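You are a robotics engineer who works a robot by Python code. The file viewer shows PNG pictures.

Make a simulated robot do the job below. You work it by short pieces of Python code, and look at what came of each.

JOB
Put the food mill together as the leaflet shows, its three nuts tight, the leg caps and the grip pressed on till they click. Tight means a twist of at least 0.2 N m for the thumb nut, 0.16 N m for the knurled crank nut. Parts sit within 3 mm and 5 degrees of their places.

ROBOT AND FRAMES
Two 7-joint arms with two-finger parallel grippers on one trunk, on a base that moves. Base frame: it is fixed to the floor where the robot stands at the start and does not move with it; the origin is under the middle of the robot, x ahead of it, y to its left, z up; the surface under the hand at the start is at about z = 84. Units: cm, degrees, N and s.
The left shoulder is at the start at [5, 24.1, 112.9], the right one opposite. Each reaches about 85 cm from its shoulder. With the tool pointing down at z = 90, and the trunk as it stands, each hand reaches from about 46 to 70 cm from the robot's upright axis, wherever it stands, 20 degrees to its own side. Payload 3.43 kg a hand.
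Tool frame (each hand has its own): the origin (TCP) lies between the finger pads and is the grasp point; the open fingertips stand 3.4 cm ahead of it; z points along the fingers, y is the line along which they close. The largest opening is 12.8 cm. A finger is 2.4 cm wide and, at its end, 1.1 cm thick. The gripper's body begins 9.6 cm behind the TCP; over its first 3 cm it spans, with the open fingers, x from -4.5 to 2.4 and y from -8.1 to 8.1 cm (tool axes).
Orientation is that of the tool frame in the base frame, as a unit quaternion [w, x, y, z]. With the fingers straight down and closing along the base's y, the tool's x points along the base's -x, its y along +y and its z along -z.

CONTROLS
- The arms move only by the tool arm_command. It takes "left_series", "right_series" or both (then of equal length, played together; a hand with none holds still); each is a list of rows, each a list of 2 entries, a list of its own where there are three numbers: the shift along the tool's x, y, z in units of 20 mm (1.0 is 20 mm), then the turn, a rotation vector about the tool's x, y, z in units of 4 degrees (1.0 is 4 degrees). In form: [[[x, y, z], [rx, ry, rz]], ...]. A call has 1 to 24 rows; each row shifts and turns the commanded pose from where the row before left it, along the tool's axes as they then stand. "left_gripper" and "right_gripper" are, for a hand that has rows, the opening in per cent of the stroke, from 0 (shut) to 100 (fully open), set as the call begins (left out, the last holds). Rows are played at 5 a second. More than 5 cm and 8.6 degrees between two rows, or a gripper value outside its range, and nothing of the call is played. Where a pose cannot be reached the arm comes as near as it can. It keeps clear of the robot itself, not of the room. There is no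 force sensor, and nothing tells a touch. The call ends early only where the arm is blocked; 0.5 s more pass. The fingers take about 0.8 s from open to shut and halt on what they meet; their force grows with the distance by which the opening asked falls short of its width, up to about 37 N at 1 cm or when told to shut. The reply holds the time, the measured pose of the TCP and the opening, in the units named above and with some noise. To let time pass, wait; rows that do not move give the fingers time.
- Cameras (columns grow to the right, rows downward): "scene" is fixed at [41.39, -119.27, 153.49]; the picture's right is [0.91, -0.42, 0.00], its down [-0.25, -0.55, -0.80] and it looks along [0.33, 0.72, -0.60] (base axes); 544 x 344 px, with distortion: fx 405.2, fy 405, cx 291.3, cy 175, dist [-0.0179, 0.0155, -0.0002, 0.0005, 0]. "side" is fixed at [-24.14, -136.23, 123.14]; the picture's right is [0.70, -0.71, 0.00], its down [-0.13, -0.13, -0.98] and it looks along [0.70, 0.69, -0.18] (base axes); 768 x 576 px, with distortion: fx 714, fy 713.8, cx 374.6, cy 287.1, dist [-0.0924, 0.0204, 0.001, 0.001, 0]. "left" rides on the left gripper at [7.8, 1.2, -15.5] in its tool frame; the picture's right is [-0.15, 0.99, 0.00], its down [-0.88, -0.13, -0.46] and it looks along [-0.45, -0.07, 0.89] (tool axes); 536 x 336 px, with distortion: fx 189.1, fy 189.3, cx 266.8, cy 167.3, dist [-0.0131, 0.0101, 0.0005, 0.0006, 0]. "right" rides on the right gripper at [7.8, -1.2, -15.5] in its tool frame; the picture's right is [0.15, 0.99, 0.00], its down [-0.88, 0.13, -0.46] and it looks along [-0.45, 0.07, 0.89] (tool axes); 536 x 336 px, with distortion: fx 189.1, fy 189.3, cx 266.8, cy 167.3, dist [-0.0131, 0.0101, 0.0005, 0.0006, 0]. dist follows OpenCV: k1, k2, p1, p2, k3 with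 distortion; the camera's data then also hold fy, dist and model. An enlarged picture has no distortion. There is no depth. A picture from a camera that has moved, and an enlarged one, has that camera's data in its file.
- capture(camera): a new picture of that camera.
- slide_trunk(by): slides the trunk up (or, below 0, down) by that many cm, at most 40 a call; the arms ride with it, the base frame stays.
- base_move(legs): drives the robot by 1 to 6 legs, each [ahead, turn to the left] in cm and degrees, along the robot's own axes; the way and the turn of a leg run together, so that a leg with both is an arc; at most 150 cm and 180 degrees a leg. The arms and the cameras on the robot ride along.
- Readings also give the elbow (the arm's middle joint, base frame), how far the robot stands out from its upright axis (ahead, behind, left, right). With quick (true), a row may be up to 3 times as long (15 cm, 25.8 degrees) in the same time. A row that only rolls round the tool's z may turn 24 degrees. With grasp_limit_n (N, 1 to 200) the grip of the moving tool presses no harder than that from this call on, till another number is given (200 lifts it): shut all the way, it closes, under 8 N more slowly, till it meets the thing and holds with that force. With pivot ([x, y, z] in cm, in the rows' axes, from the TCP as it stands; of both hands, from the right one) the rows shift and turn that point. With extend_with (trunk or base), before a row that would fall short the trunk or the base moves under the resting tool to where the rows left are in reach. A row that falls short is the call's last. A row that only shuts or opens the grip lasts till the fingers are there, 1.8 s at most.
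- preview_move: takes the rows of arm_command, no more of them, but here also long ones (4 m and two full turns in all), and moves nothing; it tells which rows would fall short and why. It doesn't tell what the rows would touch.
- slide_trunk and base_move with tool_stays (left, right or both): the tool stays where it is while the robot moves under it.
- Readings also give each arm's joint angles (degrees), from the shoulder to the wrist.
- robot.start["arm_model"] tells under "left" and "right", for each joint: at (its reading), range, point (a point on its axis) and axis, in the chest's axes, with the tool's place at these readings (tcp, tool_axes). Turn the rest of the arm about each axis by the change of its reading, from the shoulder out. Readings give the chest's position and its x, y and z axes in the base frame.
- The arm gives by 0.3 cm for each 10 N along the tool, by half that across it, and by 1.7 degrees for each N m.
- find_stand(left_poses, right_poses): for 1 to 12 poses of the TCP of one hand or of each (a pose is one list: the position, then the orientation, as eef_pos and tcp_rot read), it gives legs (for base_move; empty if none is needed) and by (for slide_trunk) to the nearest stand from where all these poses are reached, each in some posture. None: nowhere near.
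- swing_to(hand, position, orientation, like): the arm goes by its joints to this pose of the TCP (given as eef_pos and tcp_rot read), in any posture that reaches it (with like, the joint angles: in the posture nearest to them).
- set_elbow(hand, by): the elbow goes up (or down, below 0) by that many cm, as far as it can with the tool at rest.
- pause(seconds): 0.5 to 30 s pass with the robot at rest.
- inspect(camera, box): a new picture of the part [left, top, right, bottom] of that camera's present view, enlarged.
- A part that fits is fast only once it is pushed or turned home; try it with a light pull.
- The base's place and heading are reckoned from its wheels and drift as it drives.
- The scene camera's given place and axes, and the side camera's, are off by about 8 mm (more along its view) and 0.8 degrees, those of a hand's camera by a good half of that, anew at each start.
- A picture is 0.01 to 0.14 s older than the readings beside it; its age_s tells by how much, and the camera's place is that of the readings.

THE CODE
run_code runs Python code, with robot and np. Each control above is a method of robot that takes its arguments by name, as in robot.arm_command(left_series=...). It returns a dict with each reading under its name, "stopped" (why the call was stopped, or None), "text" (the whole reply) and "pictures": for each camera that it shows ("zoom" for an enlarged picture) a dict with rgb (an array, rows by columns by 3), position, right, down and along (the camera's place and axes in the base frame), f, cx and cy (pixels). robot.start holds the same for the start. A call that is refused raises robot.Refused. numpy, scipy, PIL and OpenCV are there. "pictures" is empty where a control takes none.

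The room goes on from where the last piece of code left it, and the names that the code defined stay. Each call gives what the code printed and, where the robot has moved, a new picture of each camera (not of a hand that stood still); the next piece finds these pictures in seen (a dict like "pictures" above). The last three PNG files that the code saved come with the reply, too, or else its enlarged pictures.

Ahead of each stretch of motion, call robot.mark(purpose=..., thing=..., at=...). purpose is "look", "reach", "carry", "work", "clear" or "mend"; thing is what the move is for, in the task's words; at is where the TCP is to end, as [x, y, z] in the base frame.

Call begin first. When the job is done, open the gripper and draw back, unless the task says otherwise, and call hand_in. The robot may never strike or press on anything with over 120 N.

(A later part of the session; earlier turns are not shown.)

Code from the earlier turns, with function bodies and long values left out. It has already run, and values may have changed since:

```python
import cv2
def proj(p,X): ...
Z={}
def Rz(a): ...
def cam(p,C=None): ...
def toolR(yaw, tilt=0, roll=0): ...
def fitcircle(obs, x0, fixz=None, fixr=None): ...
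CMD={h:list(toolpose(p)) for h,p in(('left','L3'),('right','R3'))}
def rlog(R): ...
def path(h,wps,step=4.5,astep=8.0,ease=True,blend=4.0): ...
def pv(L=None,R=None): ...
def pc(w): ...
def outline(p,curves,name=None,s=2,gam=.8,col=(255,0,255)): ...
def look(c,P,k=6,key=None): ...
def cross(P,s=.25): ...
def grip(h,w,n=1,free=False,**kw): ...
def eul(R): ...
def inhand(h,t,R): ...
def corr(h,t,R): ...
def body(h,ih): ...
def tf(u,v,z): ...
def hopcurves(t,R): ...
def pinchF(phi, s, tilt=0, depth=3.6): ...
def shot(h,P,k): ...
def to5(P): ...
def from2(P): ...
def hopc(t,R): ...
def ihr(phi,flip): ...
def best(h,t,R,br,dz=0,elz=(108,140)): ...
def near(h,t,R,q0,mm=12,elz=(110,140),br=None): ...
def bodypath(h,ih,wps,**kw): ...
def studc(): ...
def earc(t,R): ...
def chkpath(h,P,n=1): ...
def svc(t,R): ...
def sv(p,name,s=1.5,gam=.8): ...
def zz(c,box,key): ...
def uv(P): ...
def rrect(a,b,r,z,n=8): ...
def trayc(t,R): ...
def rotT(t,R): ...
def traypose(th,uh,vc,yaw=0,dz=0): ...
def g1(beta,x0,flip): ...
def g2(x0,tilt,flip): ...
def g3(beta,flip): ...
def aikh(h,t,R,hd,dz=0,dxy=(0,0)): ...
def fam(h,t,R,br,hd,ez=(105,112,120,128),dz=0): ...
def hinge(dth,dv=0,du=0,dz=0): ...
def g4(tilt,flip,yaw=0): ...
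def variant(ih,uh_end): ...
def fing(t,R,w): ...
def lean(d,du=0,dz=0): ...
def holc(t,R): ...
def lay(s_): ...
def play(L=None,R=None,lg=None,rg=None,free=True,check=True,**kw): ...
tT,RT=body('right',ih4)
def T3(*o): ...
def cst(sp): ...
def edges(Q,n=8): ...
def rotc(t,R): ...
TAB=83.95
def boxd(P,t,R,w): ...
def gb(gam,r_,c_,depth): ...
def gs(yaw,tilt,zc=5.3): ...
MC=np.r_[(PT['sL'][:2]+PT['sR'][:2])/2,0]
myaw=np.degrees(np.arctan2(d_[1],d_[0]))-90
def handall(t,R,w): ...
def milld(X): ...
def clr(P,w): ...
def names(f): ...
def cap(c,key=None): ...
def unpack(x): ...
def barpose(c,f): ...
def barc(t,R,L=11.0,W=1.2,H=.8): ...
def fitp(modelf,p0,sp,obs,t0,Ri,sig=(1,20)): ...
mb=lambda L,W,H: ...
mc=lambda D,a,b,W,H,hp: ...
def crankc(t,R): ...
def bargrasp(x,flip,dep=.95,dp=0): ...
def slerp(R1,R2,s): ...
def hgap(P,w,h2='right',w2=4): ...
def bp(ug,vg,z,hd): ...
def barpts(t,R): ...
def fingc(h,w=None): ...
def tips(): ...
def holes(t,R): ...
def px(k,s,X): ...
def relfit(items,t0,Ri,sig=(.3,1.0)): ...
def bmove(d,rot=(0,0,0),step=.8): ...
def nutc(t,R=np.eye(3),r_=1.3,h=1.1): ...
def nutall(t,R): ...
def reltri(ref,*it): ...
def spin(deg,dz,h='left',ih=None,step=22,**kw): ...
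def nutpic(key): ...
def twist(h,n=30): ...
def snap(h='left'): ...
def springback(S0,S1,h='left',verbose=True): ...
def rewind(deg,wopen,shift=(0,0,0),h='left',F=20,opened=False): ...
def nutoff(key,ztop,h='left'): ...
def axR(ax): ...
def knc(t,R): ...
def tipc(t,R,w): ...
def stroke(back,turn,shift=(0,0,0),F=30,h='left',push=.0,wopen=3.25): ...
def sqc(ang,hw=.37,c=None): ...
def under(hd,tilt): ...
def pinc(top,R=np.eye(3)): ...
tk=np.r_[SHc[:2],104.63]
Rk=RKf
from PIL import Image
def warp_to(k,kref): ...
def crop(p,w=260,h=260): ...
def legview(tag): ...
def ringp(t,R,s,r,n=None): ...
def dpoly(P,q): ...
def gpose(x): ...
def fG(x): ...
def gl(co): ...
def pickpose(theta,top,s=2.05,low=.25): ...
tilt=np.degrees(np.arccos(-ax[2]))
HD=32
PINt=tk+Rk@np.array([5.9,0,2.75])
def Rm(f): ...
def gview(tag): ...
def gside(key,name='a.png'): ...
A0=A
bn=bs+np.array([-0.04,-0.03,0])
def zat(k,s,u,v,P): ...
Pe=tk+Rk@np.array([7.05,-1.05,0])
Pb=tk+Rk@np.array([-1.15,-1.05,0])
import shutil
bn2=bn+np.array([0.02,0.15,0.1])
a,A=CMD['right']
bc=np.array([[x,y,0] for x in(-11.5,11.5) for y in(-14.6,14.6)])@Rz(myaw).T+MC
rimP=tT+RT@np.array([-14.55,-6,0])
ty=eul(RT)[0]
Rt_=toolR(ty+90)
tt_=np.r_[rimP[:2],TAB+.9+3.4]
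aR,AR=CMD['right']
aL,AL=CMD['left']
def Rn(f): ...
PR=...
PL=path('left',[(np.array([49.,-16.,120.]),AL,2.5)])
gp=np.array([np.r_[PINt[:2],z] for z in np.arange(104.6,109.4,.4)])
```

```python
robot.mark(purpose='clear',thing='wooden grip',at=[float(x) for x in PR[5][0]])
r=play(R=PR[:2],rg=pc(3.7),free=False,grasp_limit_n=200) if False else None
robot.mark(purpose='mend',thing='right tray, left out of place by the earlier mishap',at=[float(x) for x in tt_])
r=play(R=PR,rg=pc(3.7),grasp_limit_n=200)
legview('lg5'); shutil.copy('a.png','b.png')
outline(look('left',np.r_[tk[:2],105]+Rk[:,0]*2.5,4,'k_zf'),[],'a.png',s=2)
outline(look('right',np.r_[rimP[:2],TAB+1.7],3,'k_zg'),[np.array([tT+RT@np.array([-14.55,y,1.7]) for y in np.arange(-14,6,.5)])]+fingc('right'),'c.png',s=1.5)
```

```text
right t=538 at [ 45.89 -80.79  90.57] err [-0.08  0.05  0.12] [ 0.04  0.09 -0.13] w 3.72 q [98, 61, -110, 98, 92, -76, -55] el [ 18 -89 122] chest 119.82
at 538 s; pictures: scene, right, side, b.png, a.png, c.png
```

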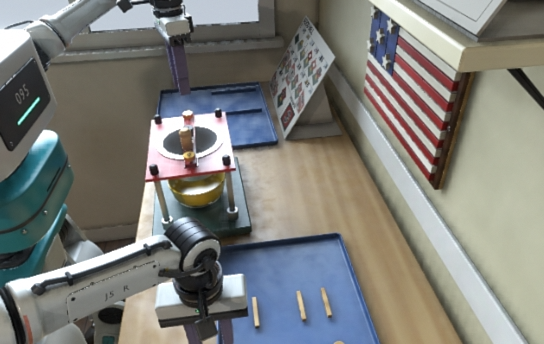

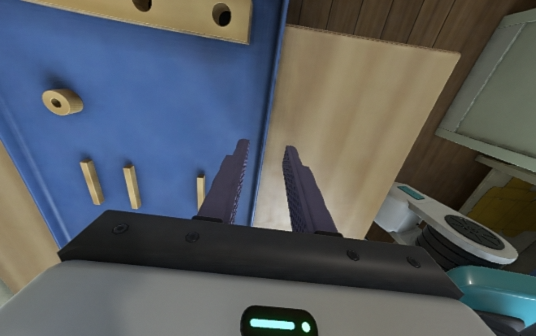

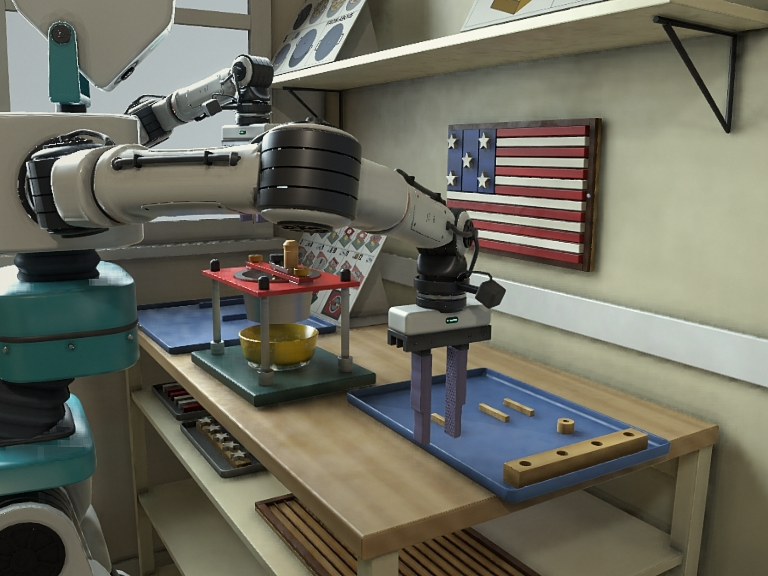

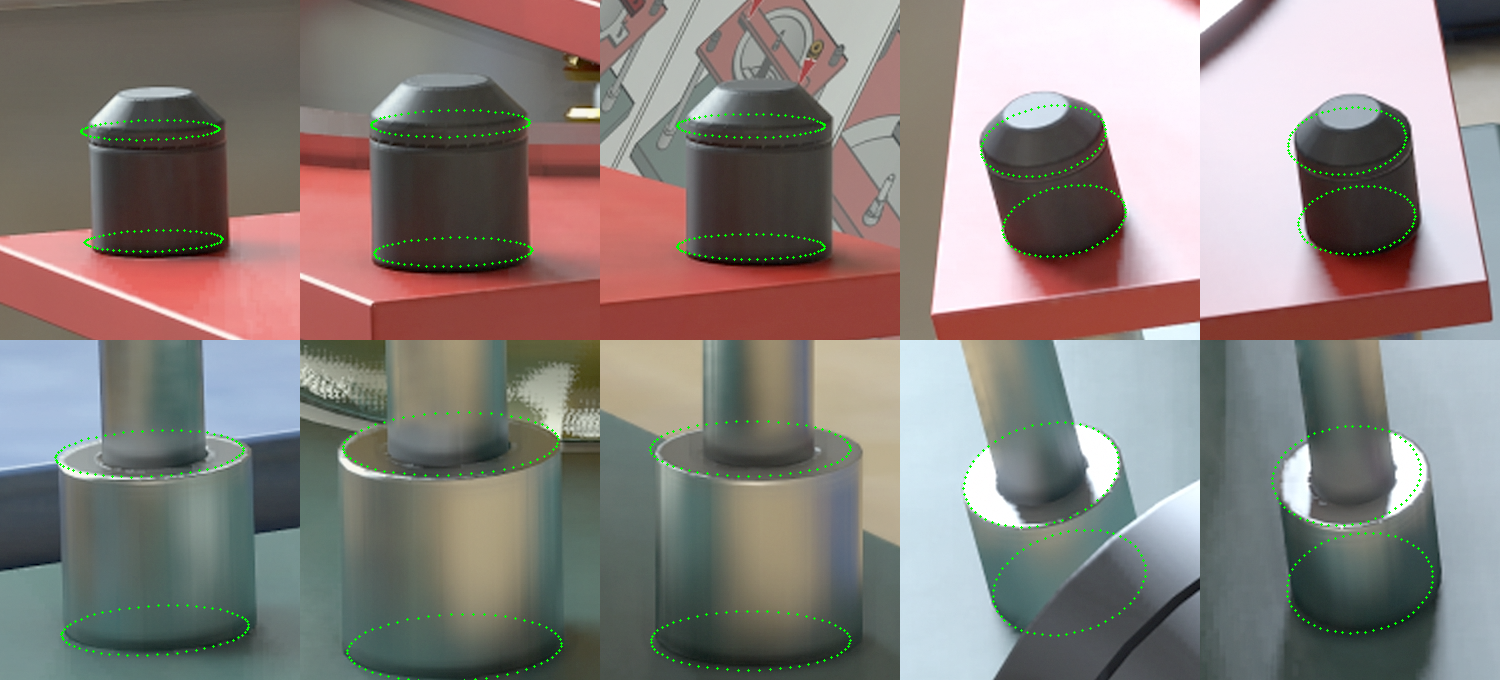

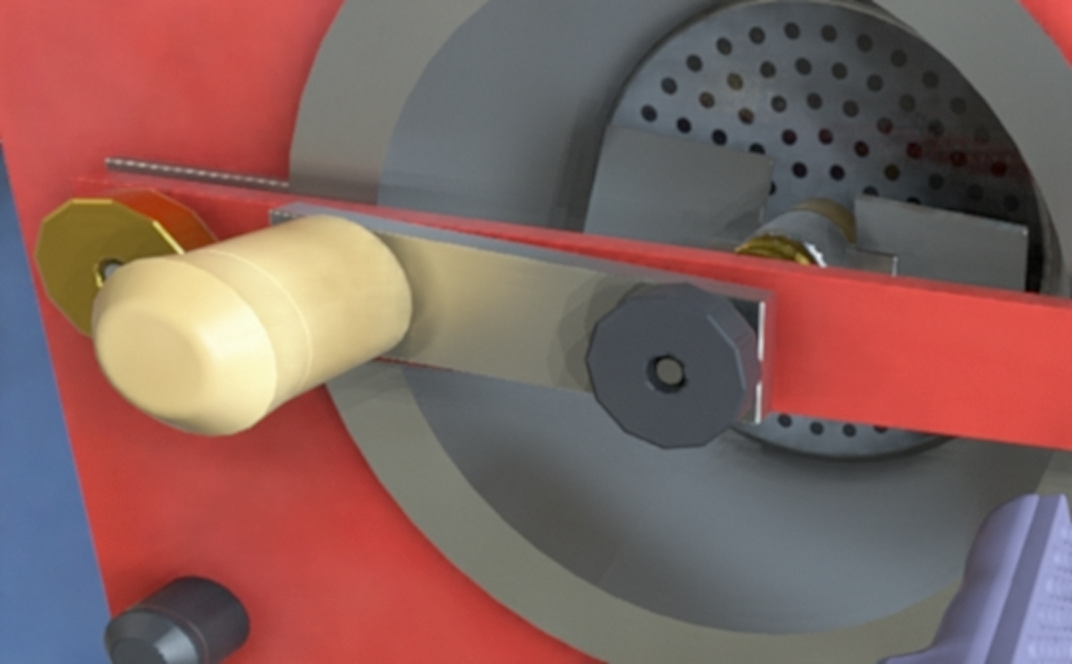

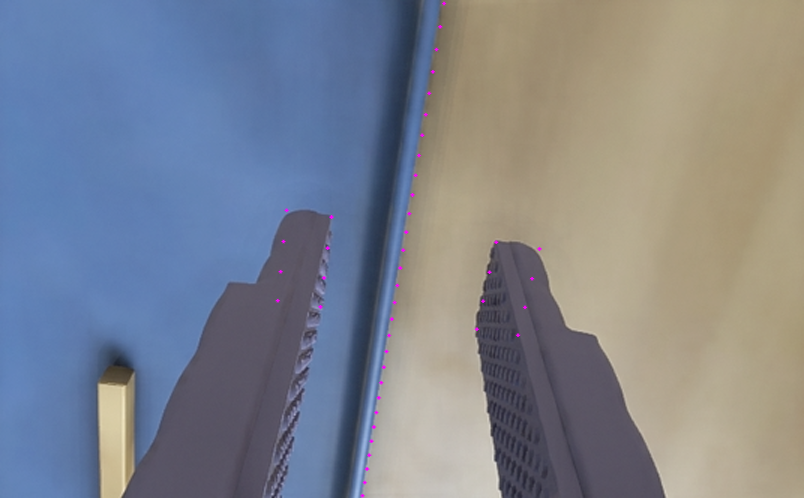

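```python
Uu=tf(1,0,0)-tf(0,0,0); Vv=tf(0,1,0)-tf(0,0,0)
t,R=corr('right',tt_+0.25*Uu,Rt_)
r=play(R=path('right',[(t,R,1.3)]),free=False)
r=grip('right',0,n=3,grasp_limit_n=34)
outline(look('right',np.r_[rimP[:2],TAB+1.7],3,'k_zh'),fingc('right'),'c.png',s=1.5)
outline(look('side',np.r_[rimP[:2],TAB+1.7],5,'k_zi'),trayc(tT,RT),'b.png',s=1.2)
```

```text
right t=539 at [ 46.23 -80.85  88.27] err [-0.03  0.08  0.09] [ 0.05  0.15 -0.17] w 3.72 q [95, 60, -111, 97, 91, -73, -55] el [ 18 -88 121] chest 119.82 
right t=540 at [ 46.21 -80.85  88.26] err [-0.05  0.07  0.09] [0.01 0.09 0.02] w 0.38 q [95, 60, -111, 97, 90, -73, -55] el [ 18 -88 121] chest 119.82
at 540 s; pictures: scene, right, side, c.png, b.png
```

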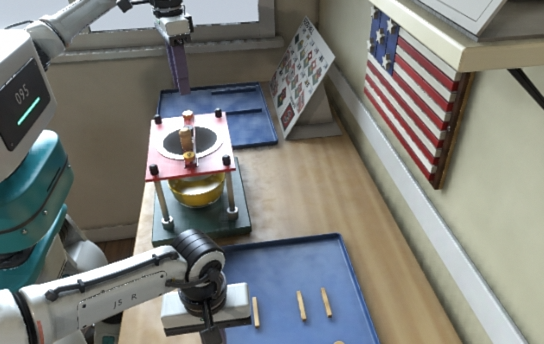

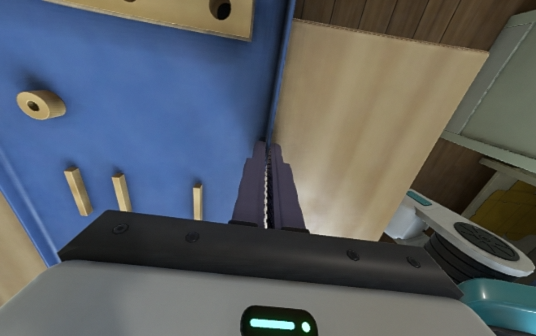

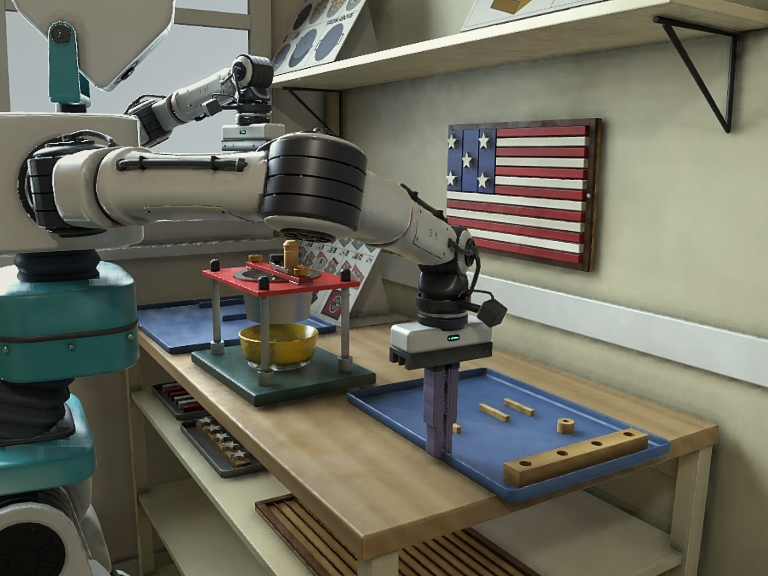

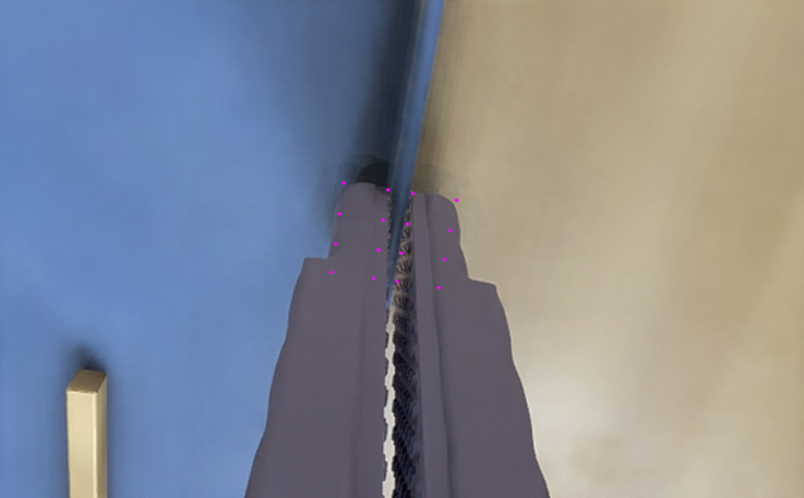

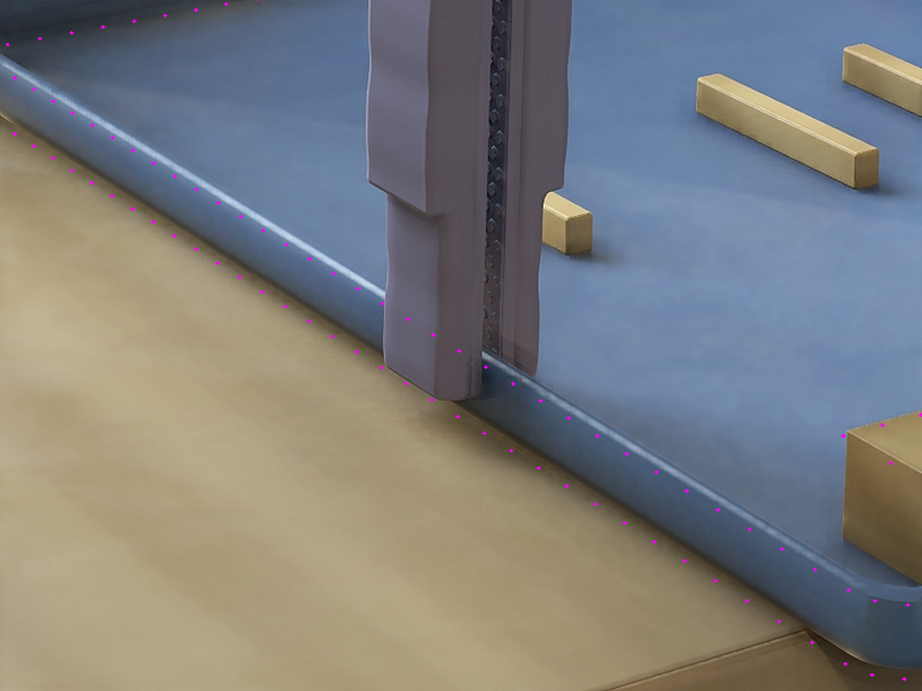

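```python
a,A=CMD['right']; ihT=inhand('right',tT+0.2*Uu,RT)
c0=a+A@ihT[0]; Rc0=A@ihT[1]
tgt=tf(92.1,-49.6,0); tgt[2]=c0[2]; Rg_=Rz(-14-eul(RT)[0])@Rc0
w1=c0+12.6*Uu+0.6*Vv
PR,PB=bodypath('right',ihT,[(w1,slerp(Rc0,Rg_,.5),2.2),(tgt,Rg_,2.0)],blend=3.5)
print([milld(np.vstack(trayc(t,R))).min().round(1) for t,R in PB]); clr(PR,.4); print(uv(tgt),np.degrees(np.arctan2(Uu[1],Uu[0])))
robot.mark(purpose='mend',thing='right tray, back to its place',at=[float(x) for x in PR[-1][0]])
r=play(R=PR,free=False)
tT2,RT2=body('right',ihT); print(uv(tT2),eul(RT2))
p=cap('scene','k_zj'); outline(Z['k_zj'],trayc(tT2,RT2),'a.png',s=2)
p=cap('side','k_zk'); outline(Z['k_zk'],trayc(tT2,RT2),'b.png',s=1.5)
Image.fromarray(np.hstack([Z['side0']['rgb'][260:,300:],Z['k_zk']['rgb'][260:,300:]])).resize((1404,474),Image.LANCZOS).save('c.png')
```

```text
[4.4, 4.4, 4.4, 4.4, 4.6, 5.0, 4.9, 4.3, 3.9, 3.9, 3.9, 3.9, 3.9]
mill gap [27.7, 27.7, 27.8, 27.8, 27.8, 27.5, 26.3, 24.6, 22.8, 21.0, 19.2, 17.4, 16.6] low 84.8
[[ 92.1 -49.6  83.9]] -13.999999999999998
right t=543 at [ 61.71 -72.85  88.26] err [-0.13 -0.17  0.08] [ 0.15 -0.14 -0.59] w 0.38 q [89, 27, -105, 61, 97, -76, -59] el [ 33 -79 119] chest 119.8 
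[[ 92.08 -49.94  84.02]] [-14.61  -0.26   0.11]
at 543 s; pictures: scene, right, side, a.png, b.png, c.png
```

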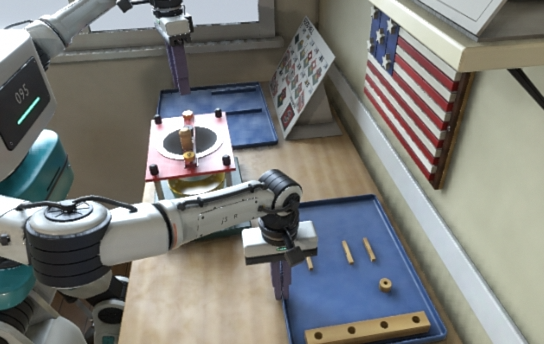

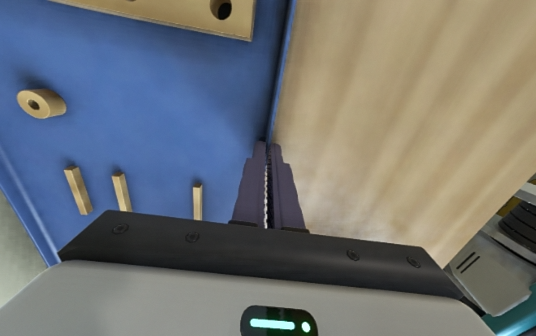

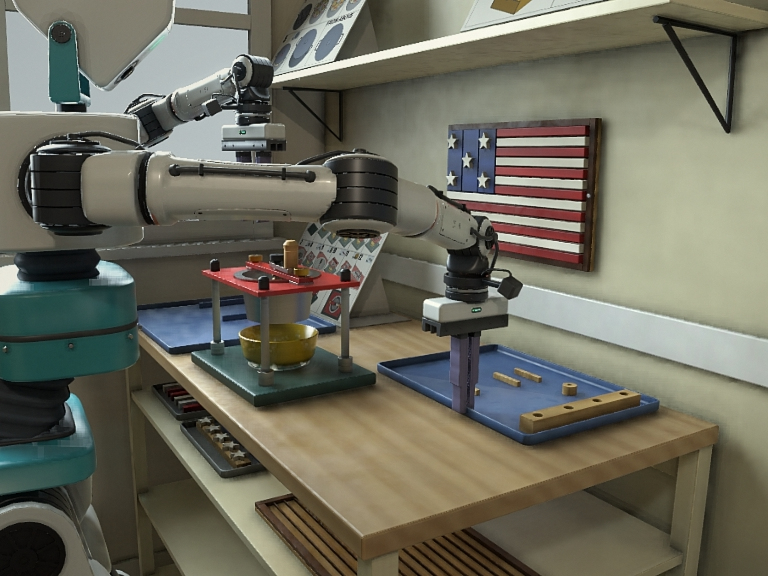

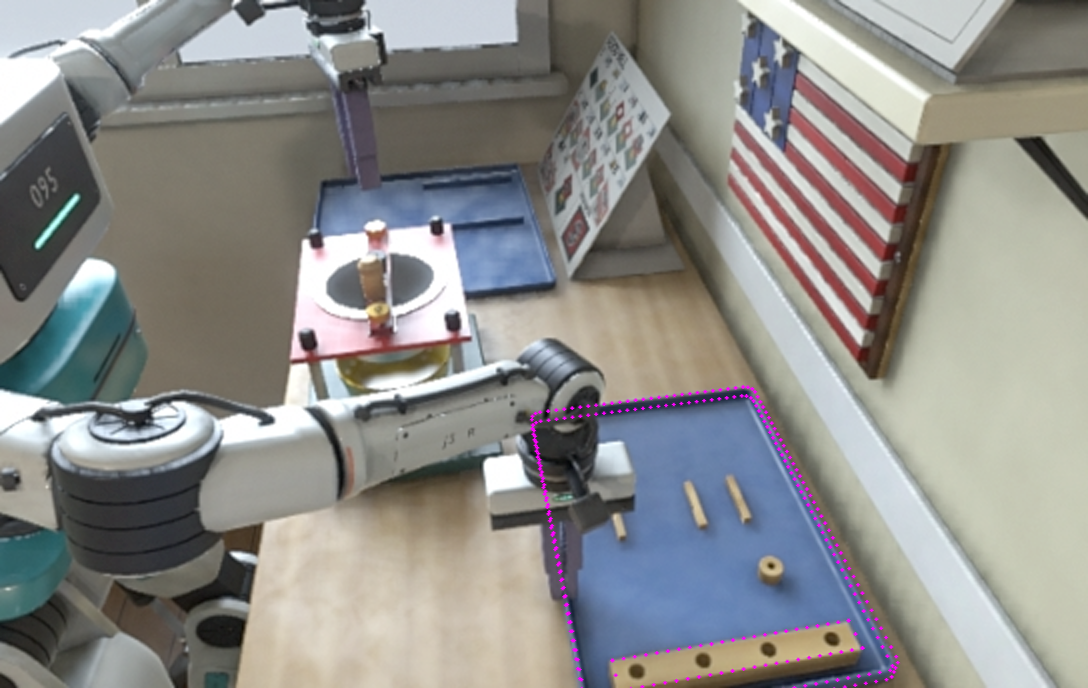

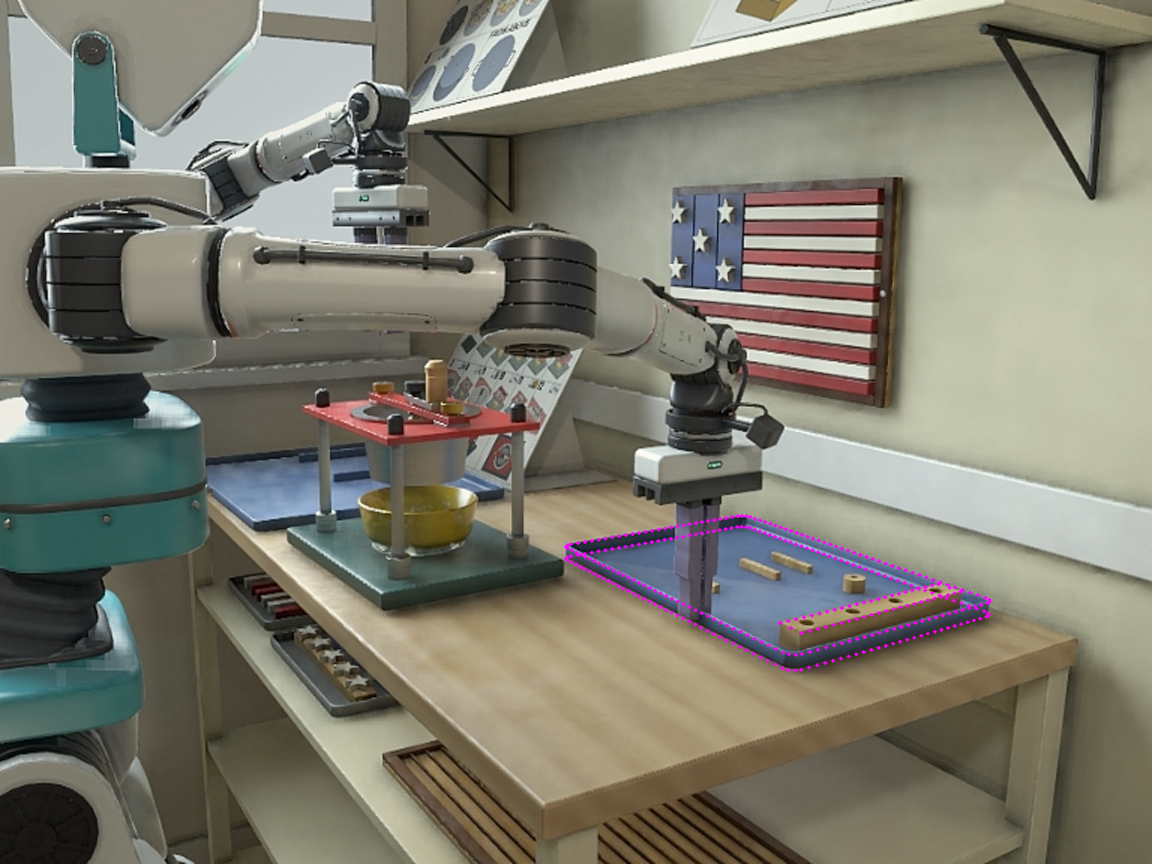

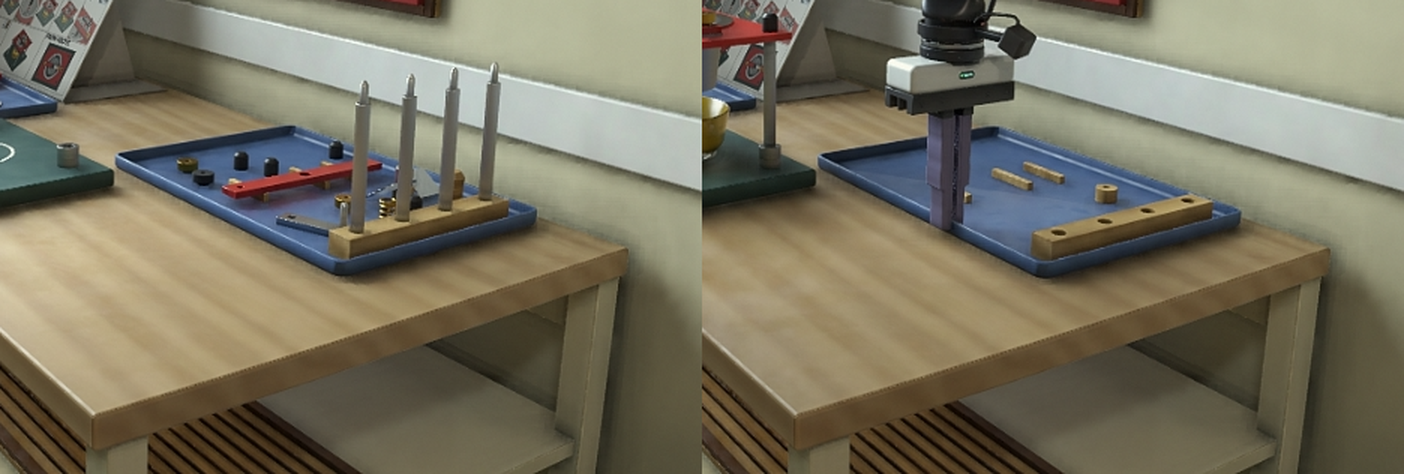

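```python
p=look('side',np.r_[MC[:2],89.],7,'k_f1'); outline(p,[],'a.png',s=1.5,gam=.7)
p=look('side',np.r_[tk[:2],105.3]+Rk[:,0]*3,8,'k_f2'); outline(p,[],'b.png',s=1.5,gam=.7)
```

```text
at 543 s; pictures: a.png, b.png
```

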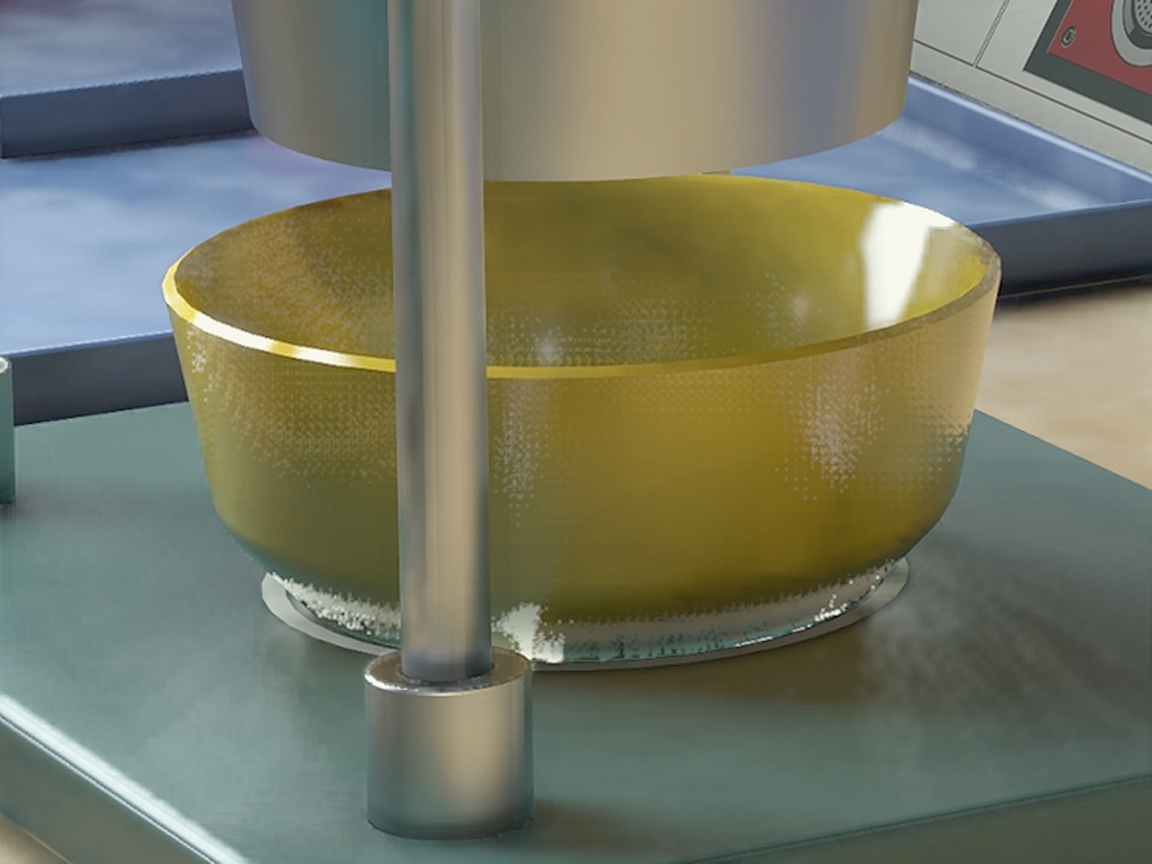

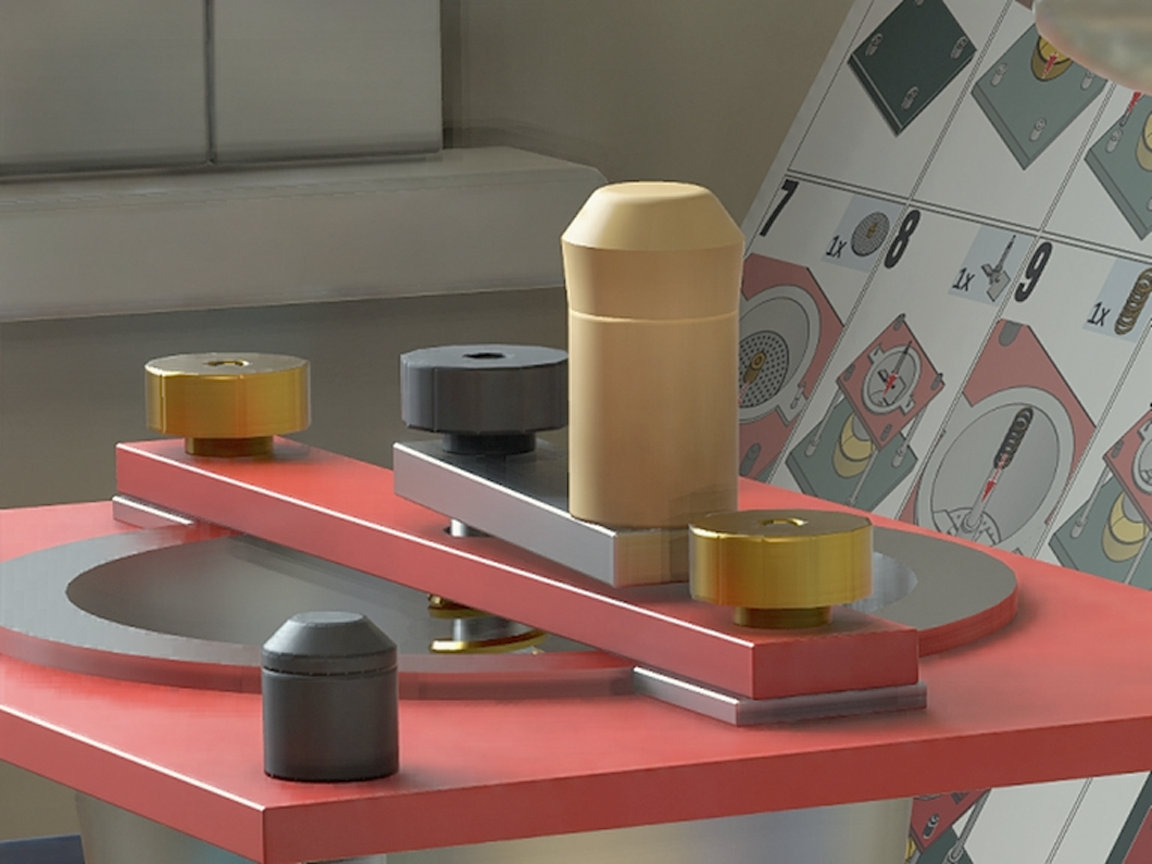

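```python
rim=fitcircle([('k_f1',1.5,[(162,288),(200,328),(300,358),(380,371),(520,379),(650,375),(800,357),(900,335),(975,303),(1002,266),(950,218),(830,186),(300,205),(220,233)]),('k_x13',2,[(305,330),(320,378),(360,413),(420,437),(605,430),(680,390),(740,337),(768,278)])],np.r_[MC[:2],91.5,7.2])
ring=fitcircle([('k_f1',1.5,[(262,591),(285,623),(350,650),(560,670),(700,663),(820,636),(890,602),(910,571)]),('k_x13',2,[(408,506),(460,535),(530,546),(600,537),(670,508),(715,472)])],np.r_[MC[:2],86.3,5.6])
print('bowl rim',rim,'ring',ring)
z1=zat('k_f2',1.5,614,534,Pe); z0=zat('k_f2',1.5,394,444,Pb); print('crank slope',np.degrees((z1-z0)/8.2))
# nut facets against the crank: just after tightening and now
def topview(k,c,z,half=3.2,n=480):
    g=(np.arange(n)-n/2)/n*2*half; X,Y=np.meshgrid(g,-g)
    Pw=np.r_[c[:2],z]+X.reshape(-1,1)*Uu+Y.reshape(-1,1)*Vv
    m=proj(cam(k),Pw).astype(np.float32).reshape(n,n,2)
    return (255*(cv2.remap(Z[k]['rgb'],m[...,0],m[...,1],cv2.INTER_CUBIC)/255.)**.6).astype(np.uint8)
look('left',np.r_[tk[:2],106]+Rk[:,0]*1,6,'k_f3')
Image.fromarray(np.hstack([topview('tmp',tk+0.25*Uu,106.05),topview('k_f3',tk,106.05)])).resize((1440,720),Image.LANCZOS).save('a.png')
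```

```text
bowl rim (array([ 54.42, -36.31,  91.87,   7.15]), 0.225258286189485) ring (array([ 54.49, -36.26,  86.35,   5.6 ]), 0.0718455097888396)
crank slope -1.6674824254953786
at 543 s; pictures: a.png
```

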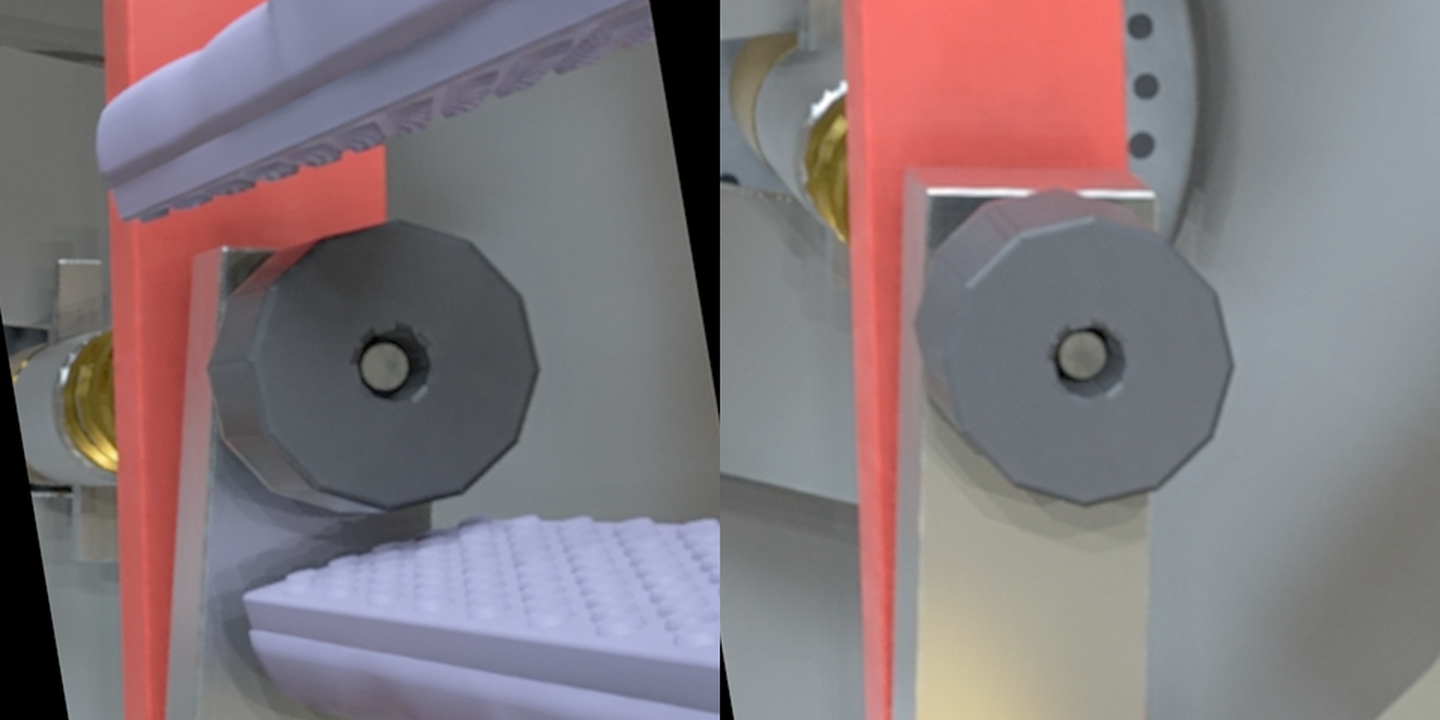

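```python
aR,AR=CMD['right']; aL,AL=CMD['left']
eR=np.array([44.,-70.,106.]); eL=np.array([48.,-12.,118.])
PR=[(aR,AR)]*2+path('right',[(aR+[0,0,7],AR,2.5),(eR,AR,4.)],blend=4)
PL=path('left',[(aL+[-1,2,2],AL,2.),(eL,AL,2.5)],blend=2)
clr(PR,7); clr(PL,7)
robot.mark(purpose='clear',thing='right tray and food mill',at=[float(x) for x in eR])
r=play(L=PL,R=PR,lg=pc(7),rg=pc(7),grasp_limit_n=200)
legview('lg6'); shutil.copy('a.png','b.png')
p=cap('scene','k_f4'); Image.fromarray(np.hstack([Z['scene0']['rgb'],Z['k_f4']['rgb']])).resize((1632,516),Image.LANCZOS).save('a.png')
outline(look('left',np.r_[MC[:2],102],2.2,'k_f5'),[],'c.png',s=2)
```

```text
mill gap [16.6, 16.6, 16.6, 16.6, 16.9, 17.5, 18.3, 19.2, 20.1, 21.0, 21.1] low 84.8
mill gap [7.8, 8.5, 8.8, 9.1, 9.6, 9.9, 10.5, 11.6, 12.1] low 112.1
left t=546 at [ 47.99 -12.03 117.97] err [-0.01 -0.03 -0.03] [ 0.05 -0.11 -0.  ] w 6.99 q [141, 74, -98, 124, -54, 115, -102] el [ 39  13 128] chest 119.9 
right t=546 at [ 43.88 -69.9  106.08] err [-0.12  0.1   0.08] [ 0.15 -0.24 -0.31] w 7.0 q [115, 55, -102, 112, 106, -93, -37] el [ 19 -87 128] chest 119.9
at 546 s; pictures: scene, right, left, side, b.png, a.png, c.png
```

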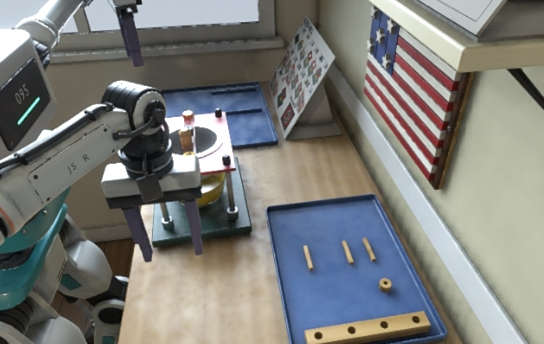

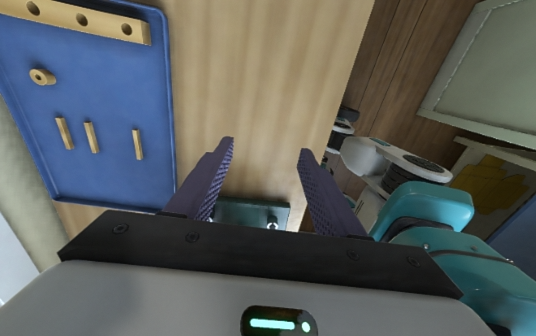

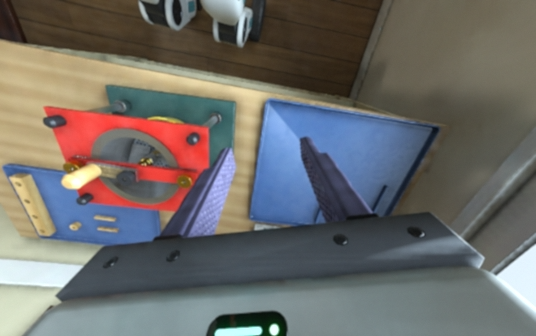

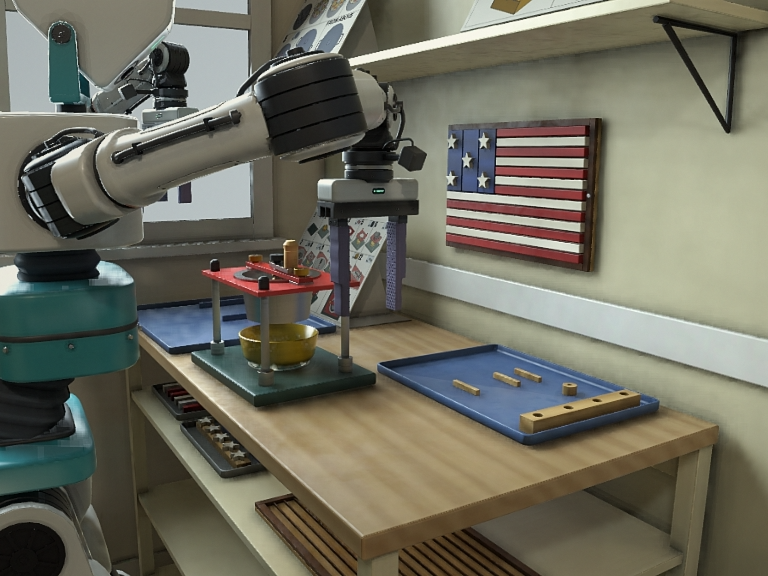

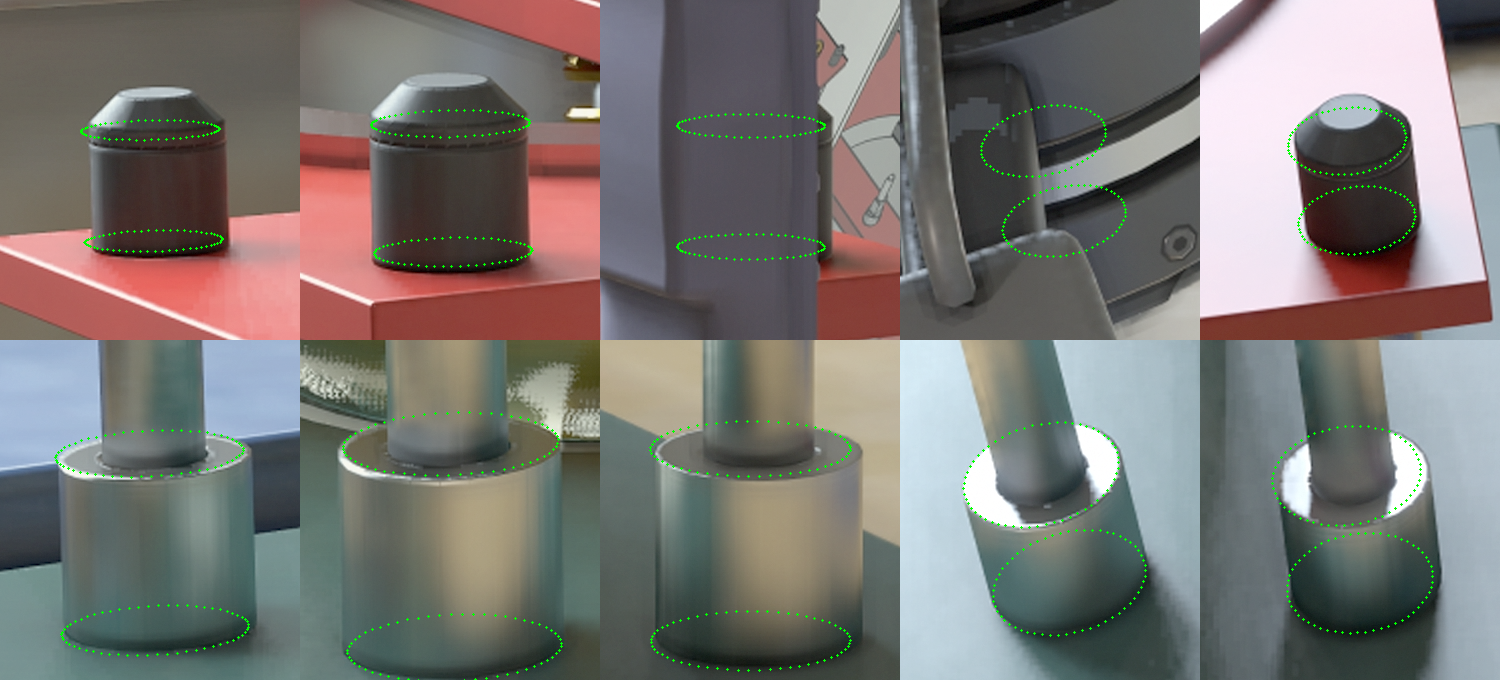

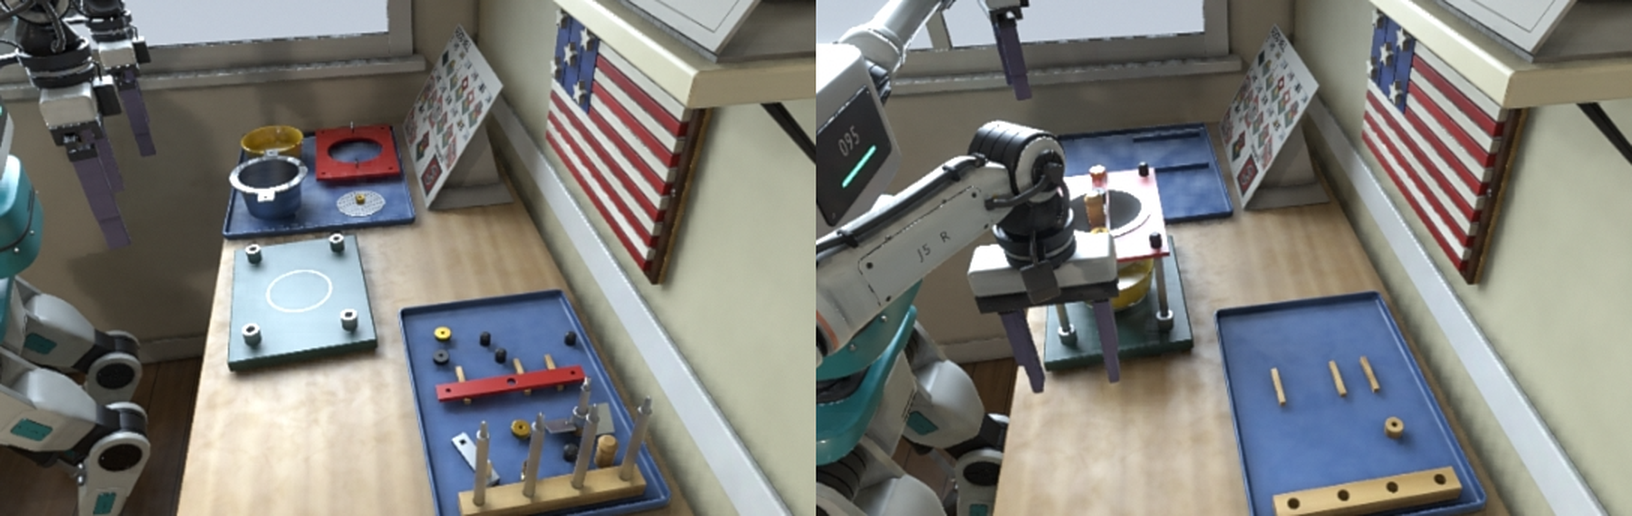

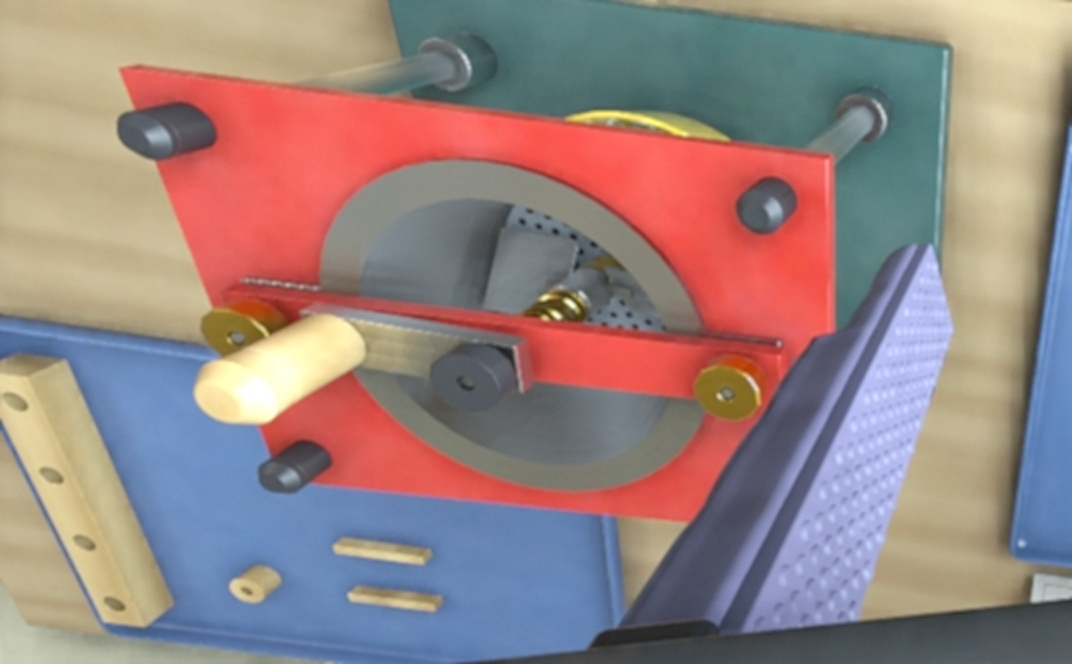

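```python
p=zz('scene',[262,10,352,145],'k_f6'); outline(p,[],'a.png',s=2.6,gam=.9)
ks2=[k for k in list(Z)[:40]]; print([(k,Z[k].get('cam'),round(Z[k]['f'])) for k in ks2])
```

```text
[('s_tr', 'scene', 905), ('d_tr', 'side', 2068), ('d_tl', 'side', 2002), ('s1', 'right', 746), ('s2', 'side', 4250), ('d1', 'side', 4183), ('s3', 'left', 649), ('s4', 'right', 932), ('s5', 'side', 4263), ('d2', 'side', 4183), ('d3', 'side', 4241), ('d4', 'side', 2682), ('r0', 'right', 653), ('l0', 'left', 558), ('l1', 'left', 559), ('dR', 'side', 4169), ('dL', 'side', 4081), ('sR', 'scene', 1404), ('scene0', 'scene', 405), ('side0', 'side', 714), ('left0', 'left', 189), ('right0', 'right', 189), ('rfa', 'right', 1118), ('rfb', 'right', 1120), ('lfa', 'left', 1118), ('lfb', 'left', 1118), ('rw', 'right', 464), ('lw', 'left', 464), ('rw2', 'right', 464), ('lw2', 'left', 464), ('l2a', 'left', 558), ('l2b', 'left', 746), ('r2a', 'right', 1120), ('l3a', 'left', 558), ('l3b', 'left', 559), ('r3a', 'right', 708), ('r3b', 'right', 522), ('d3R', 'side', 4237), ('d3L', 'side', 4219), ('l3c', 'left', 744)]
at 546 s; pictures: a.png
```

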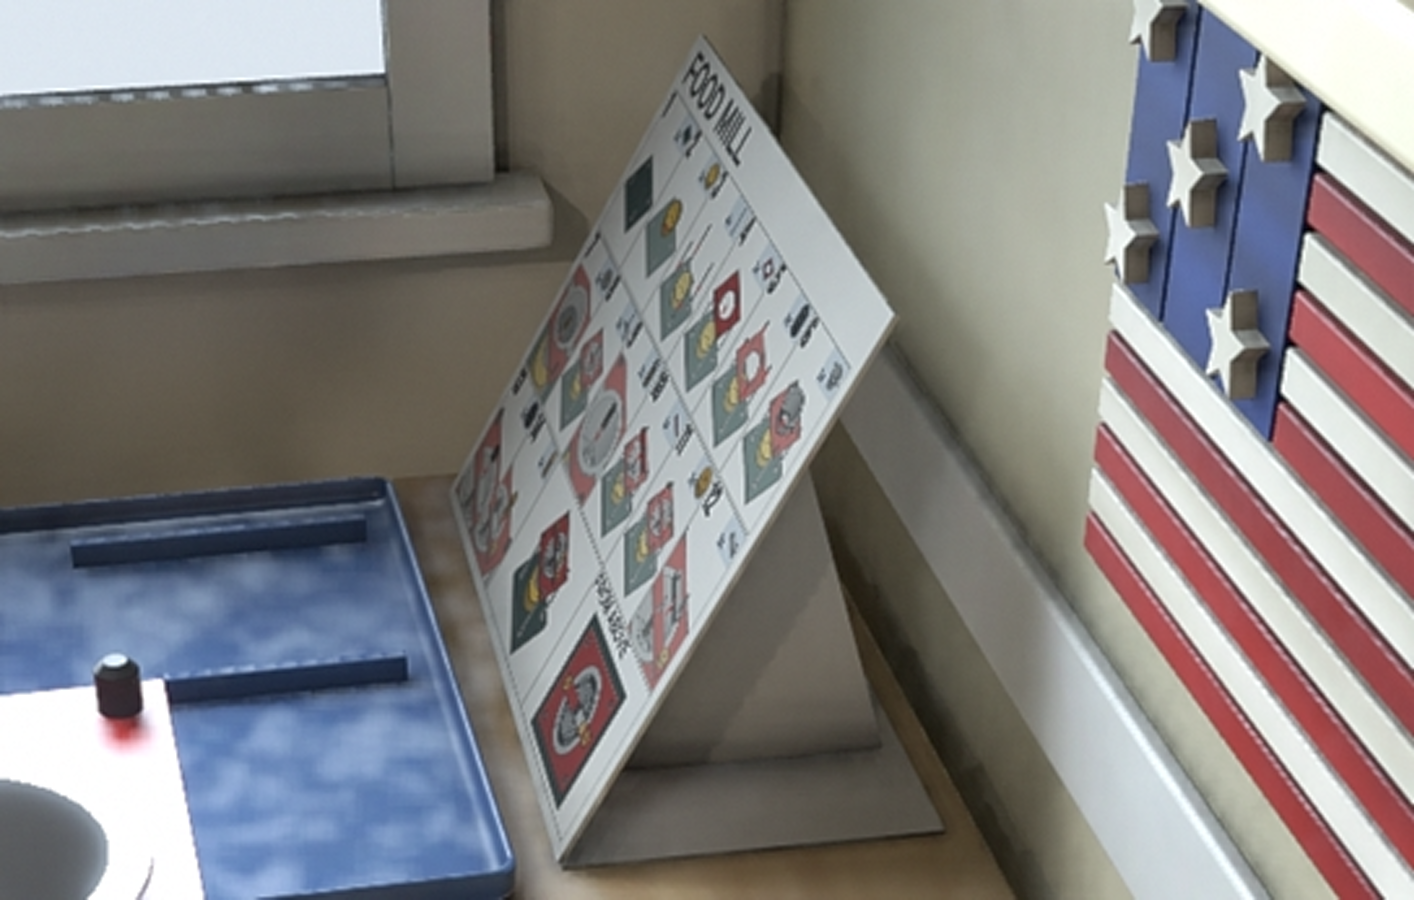

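Request:
hand_in()

```text
Handed in.
```

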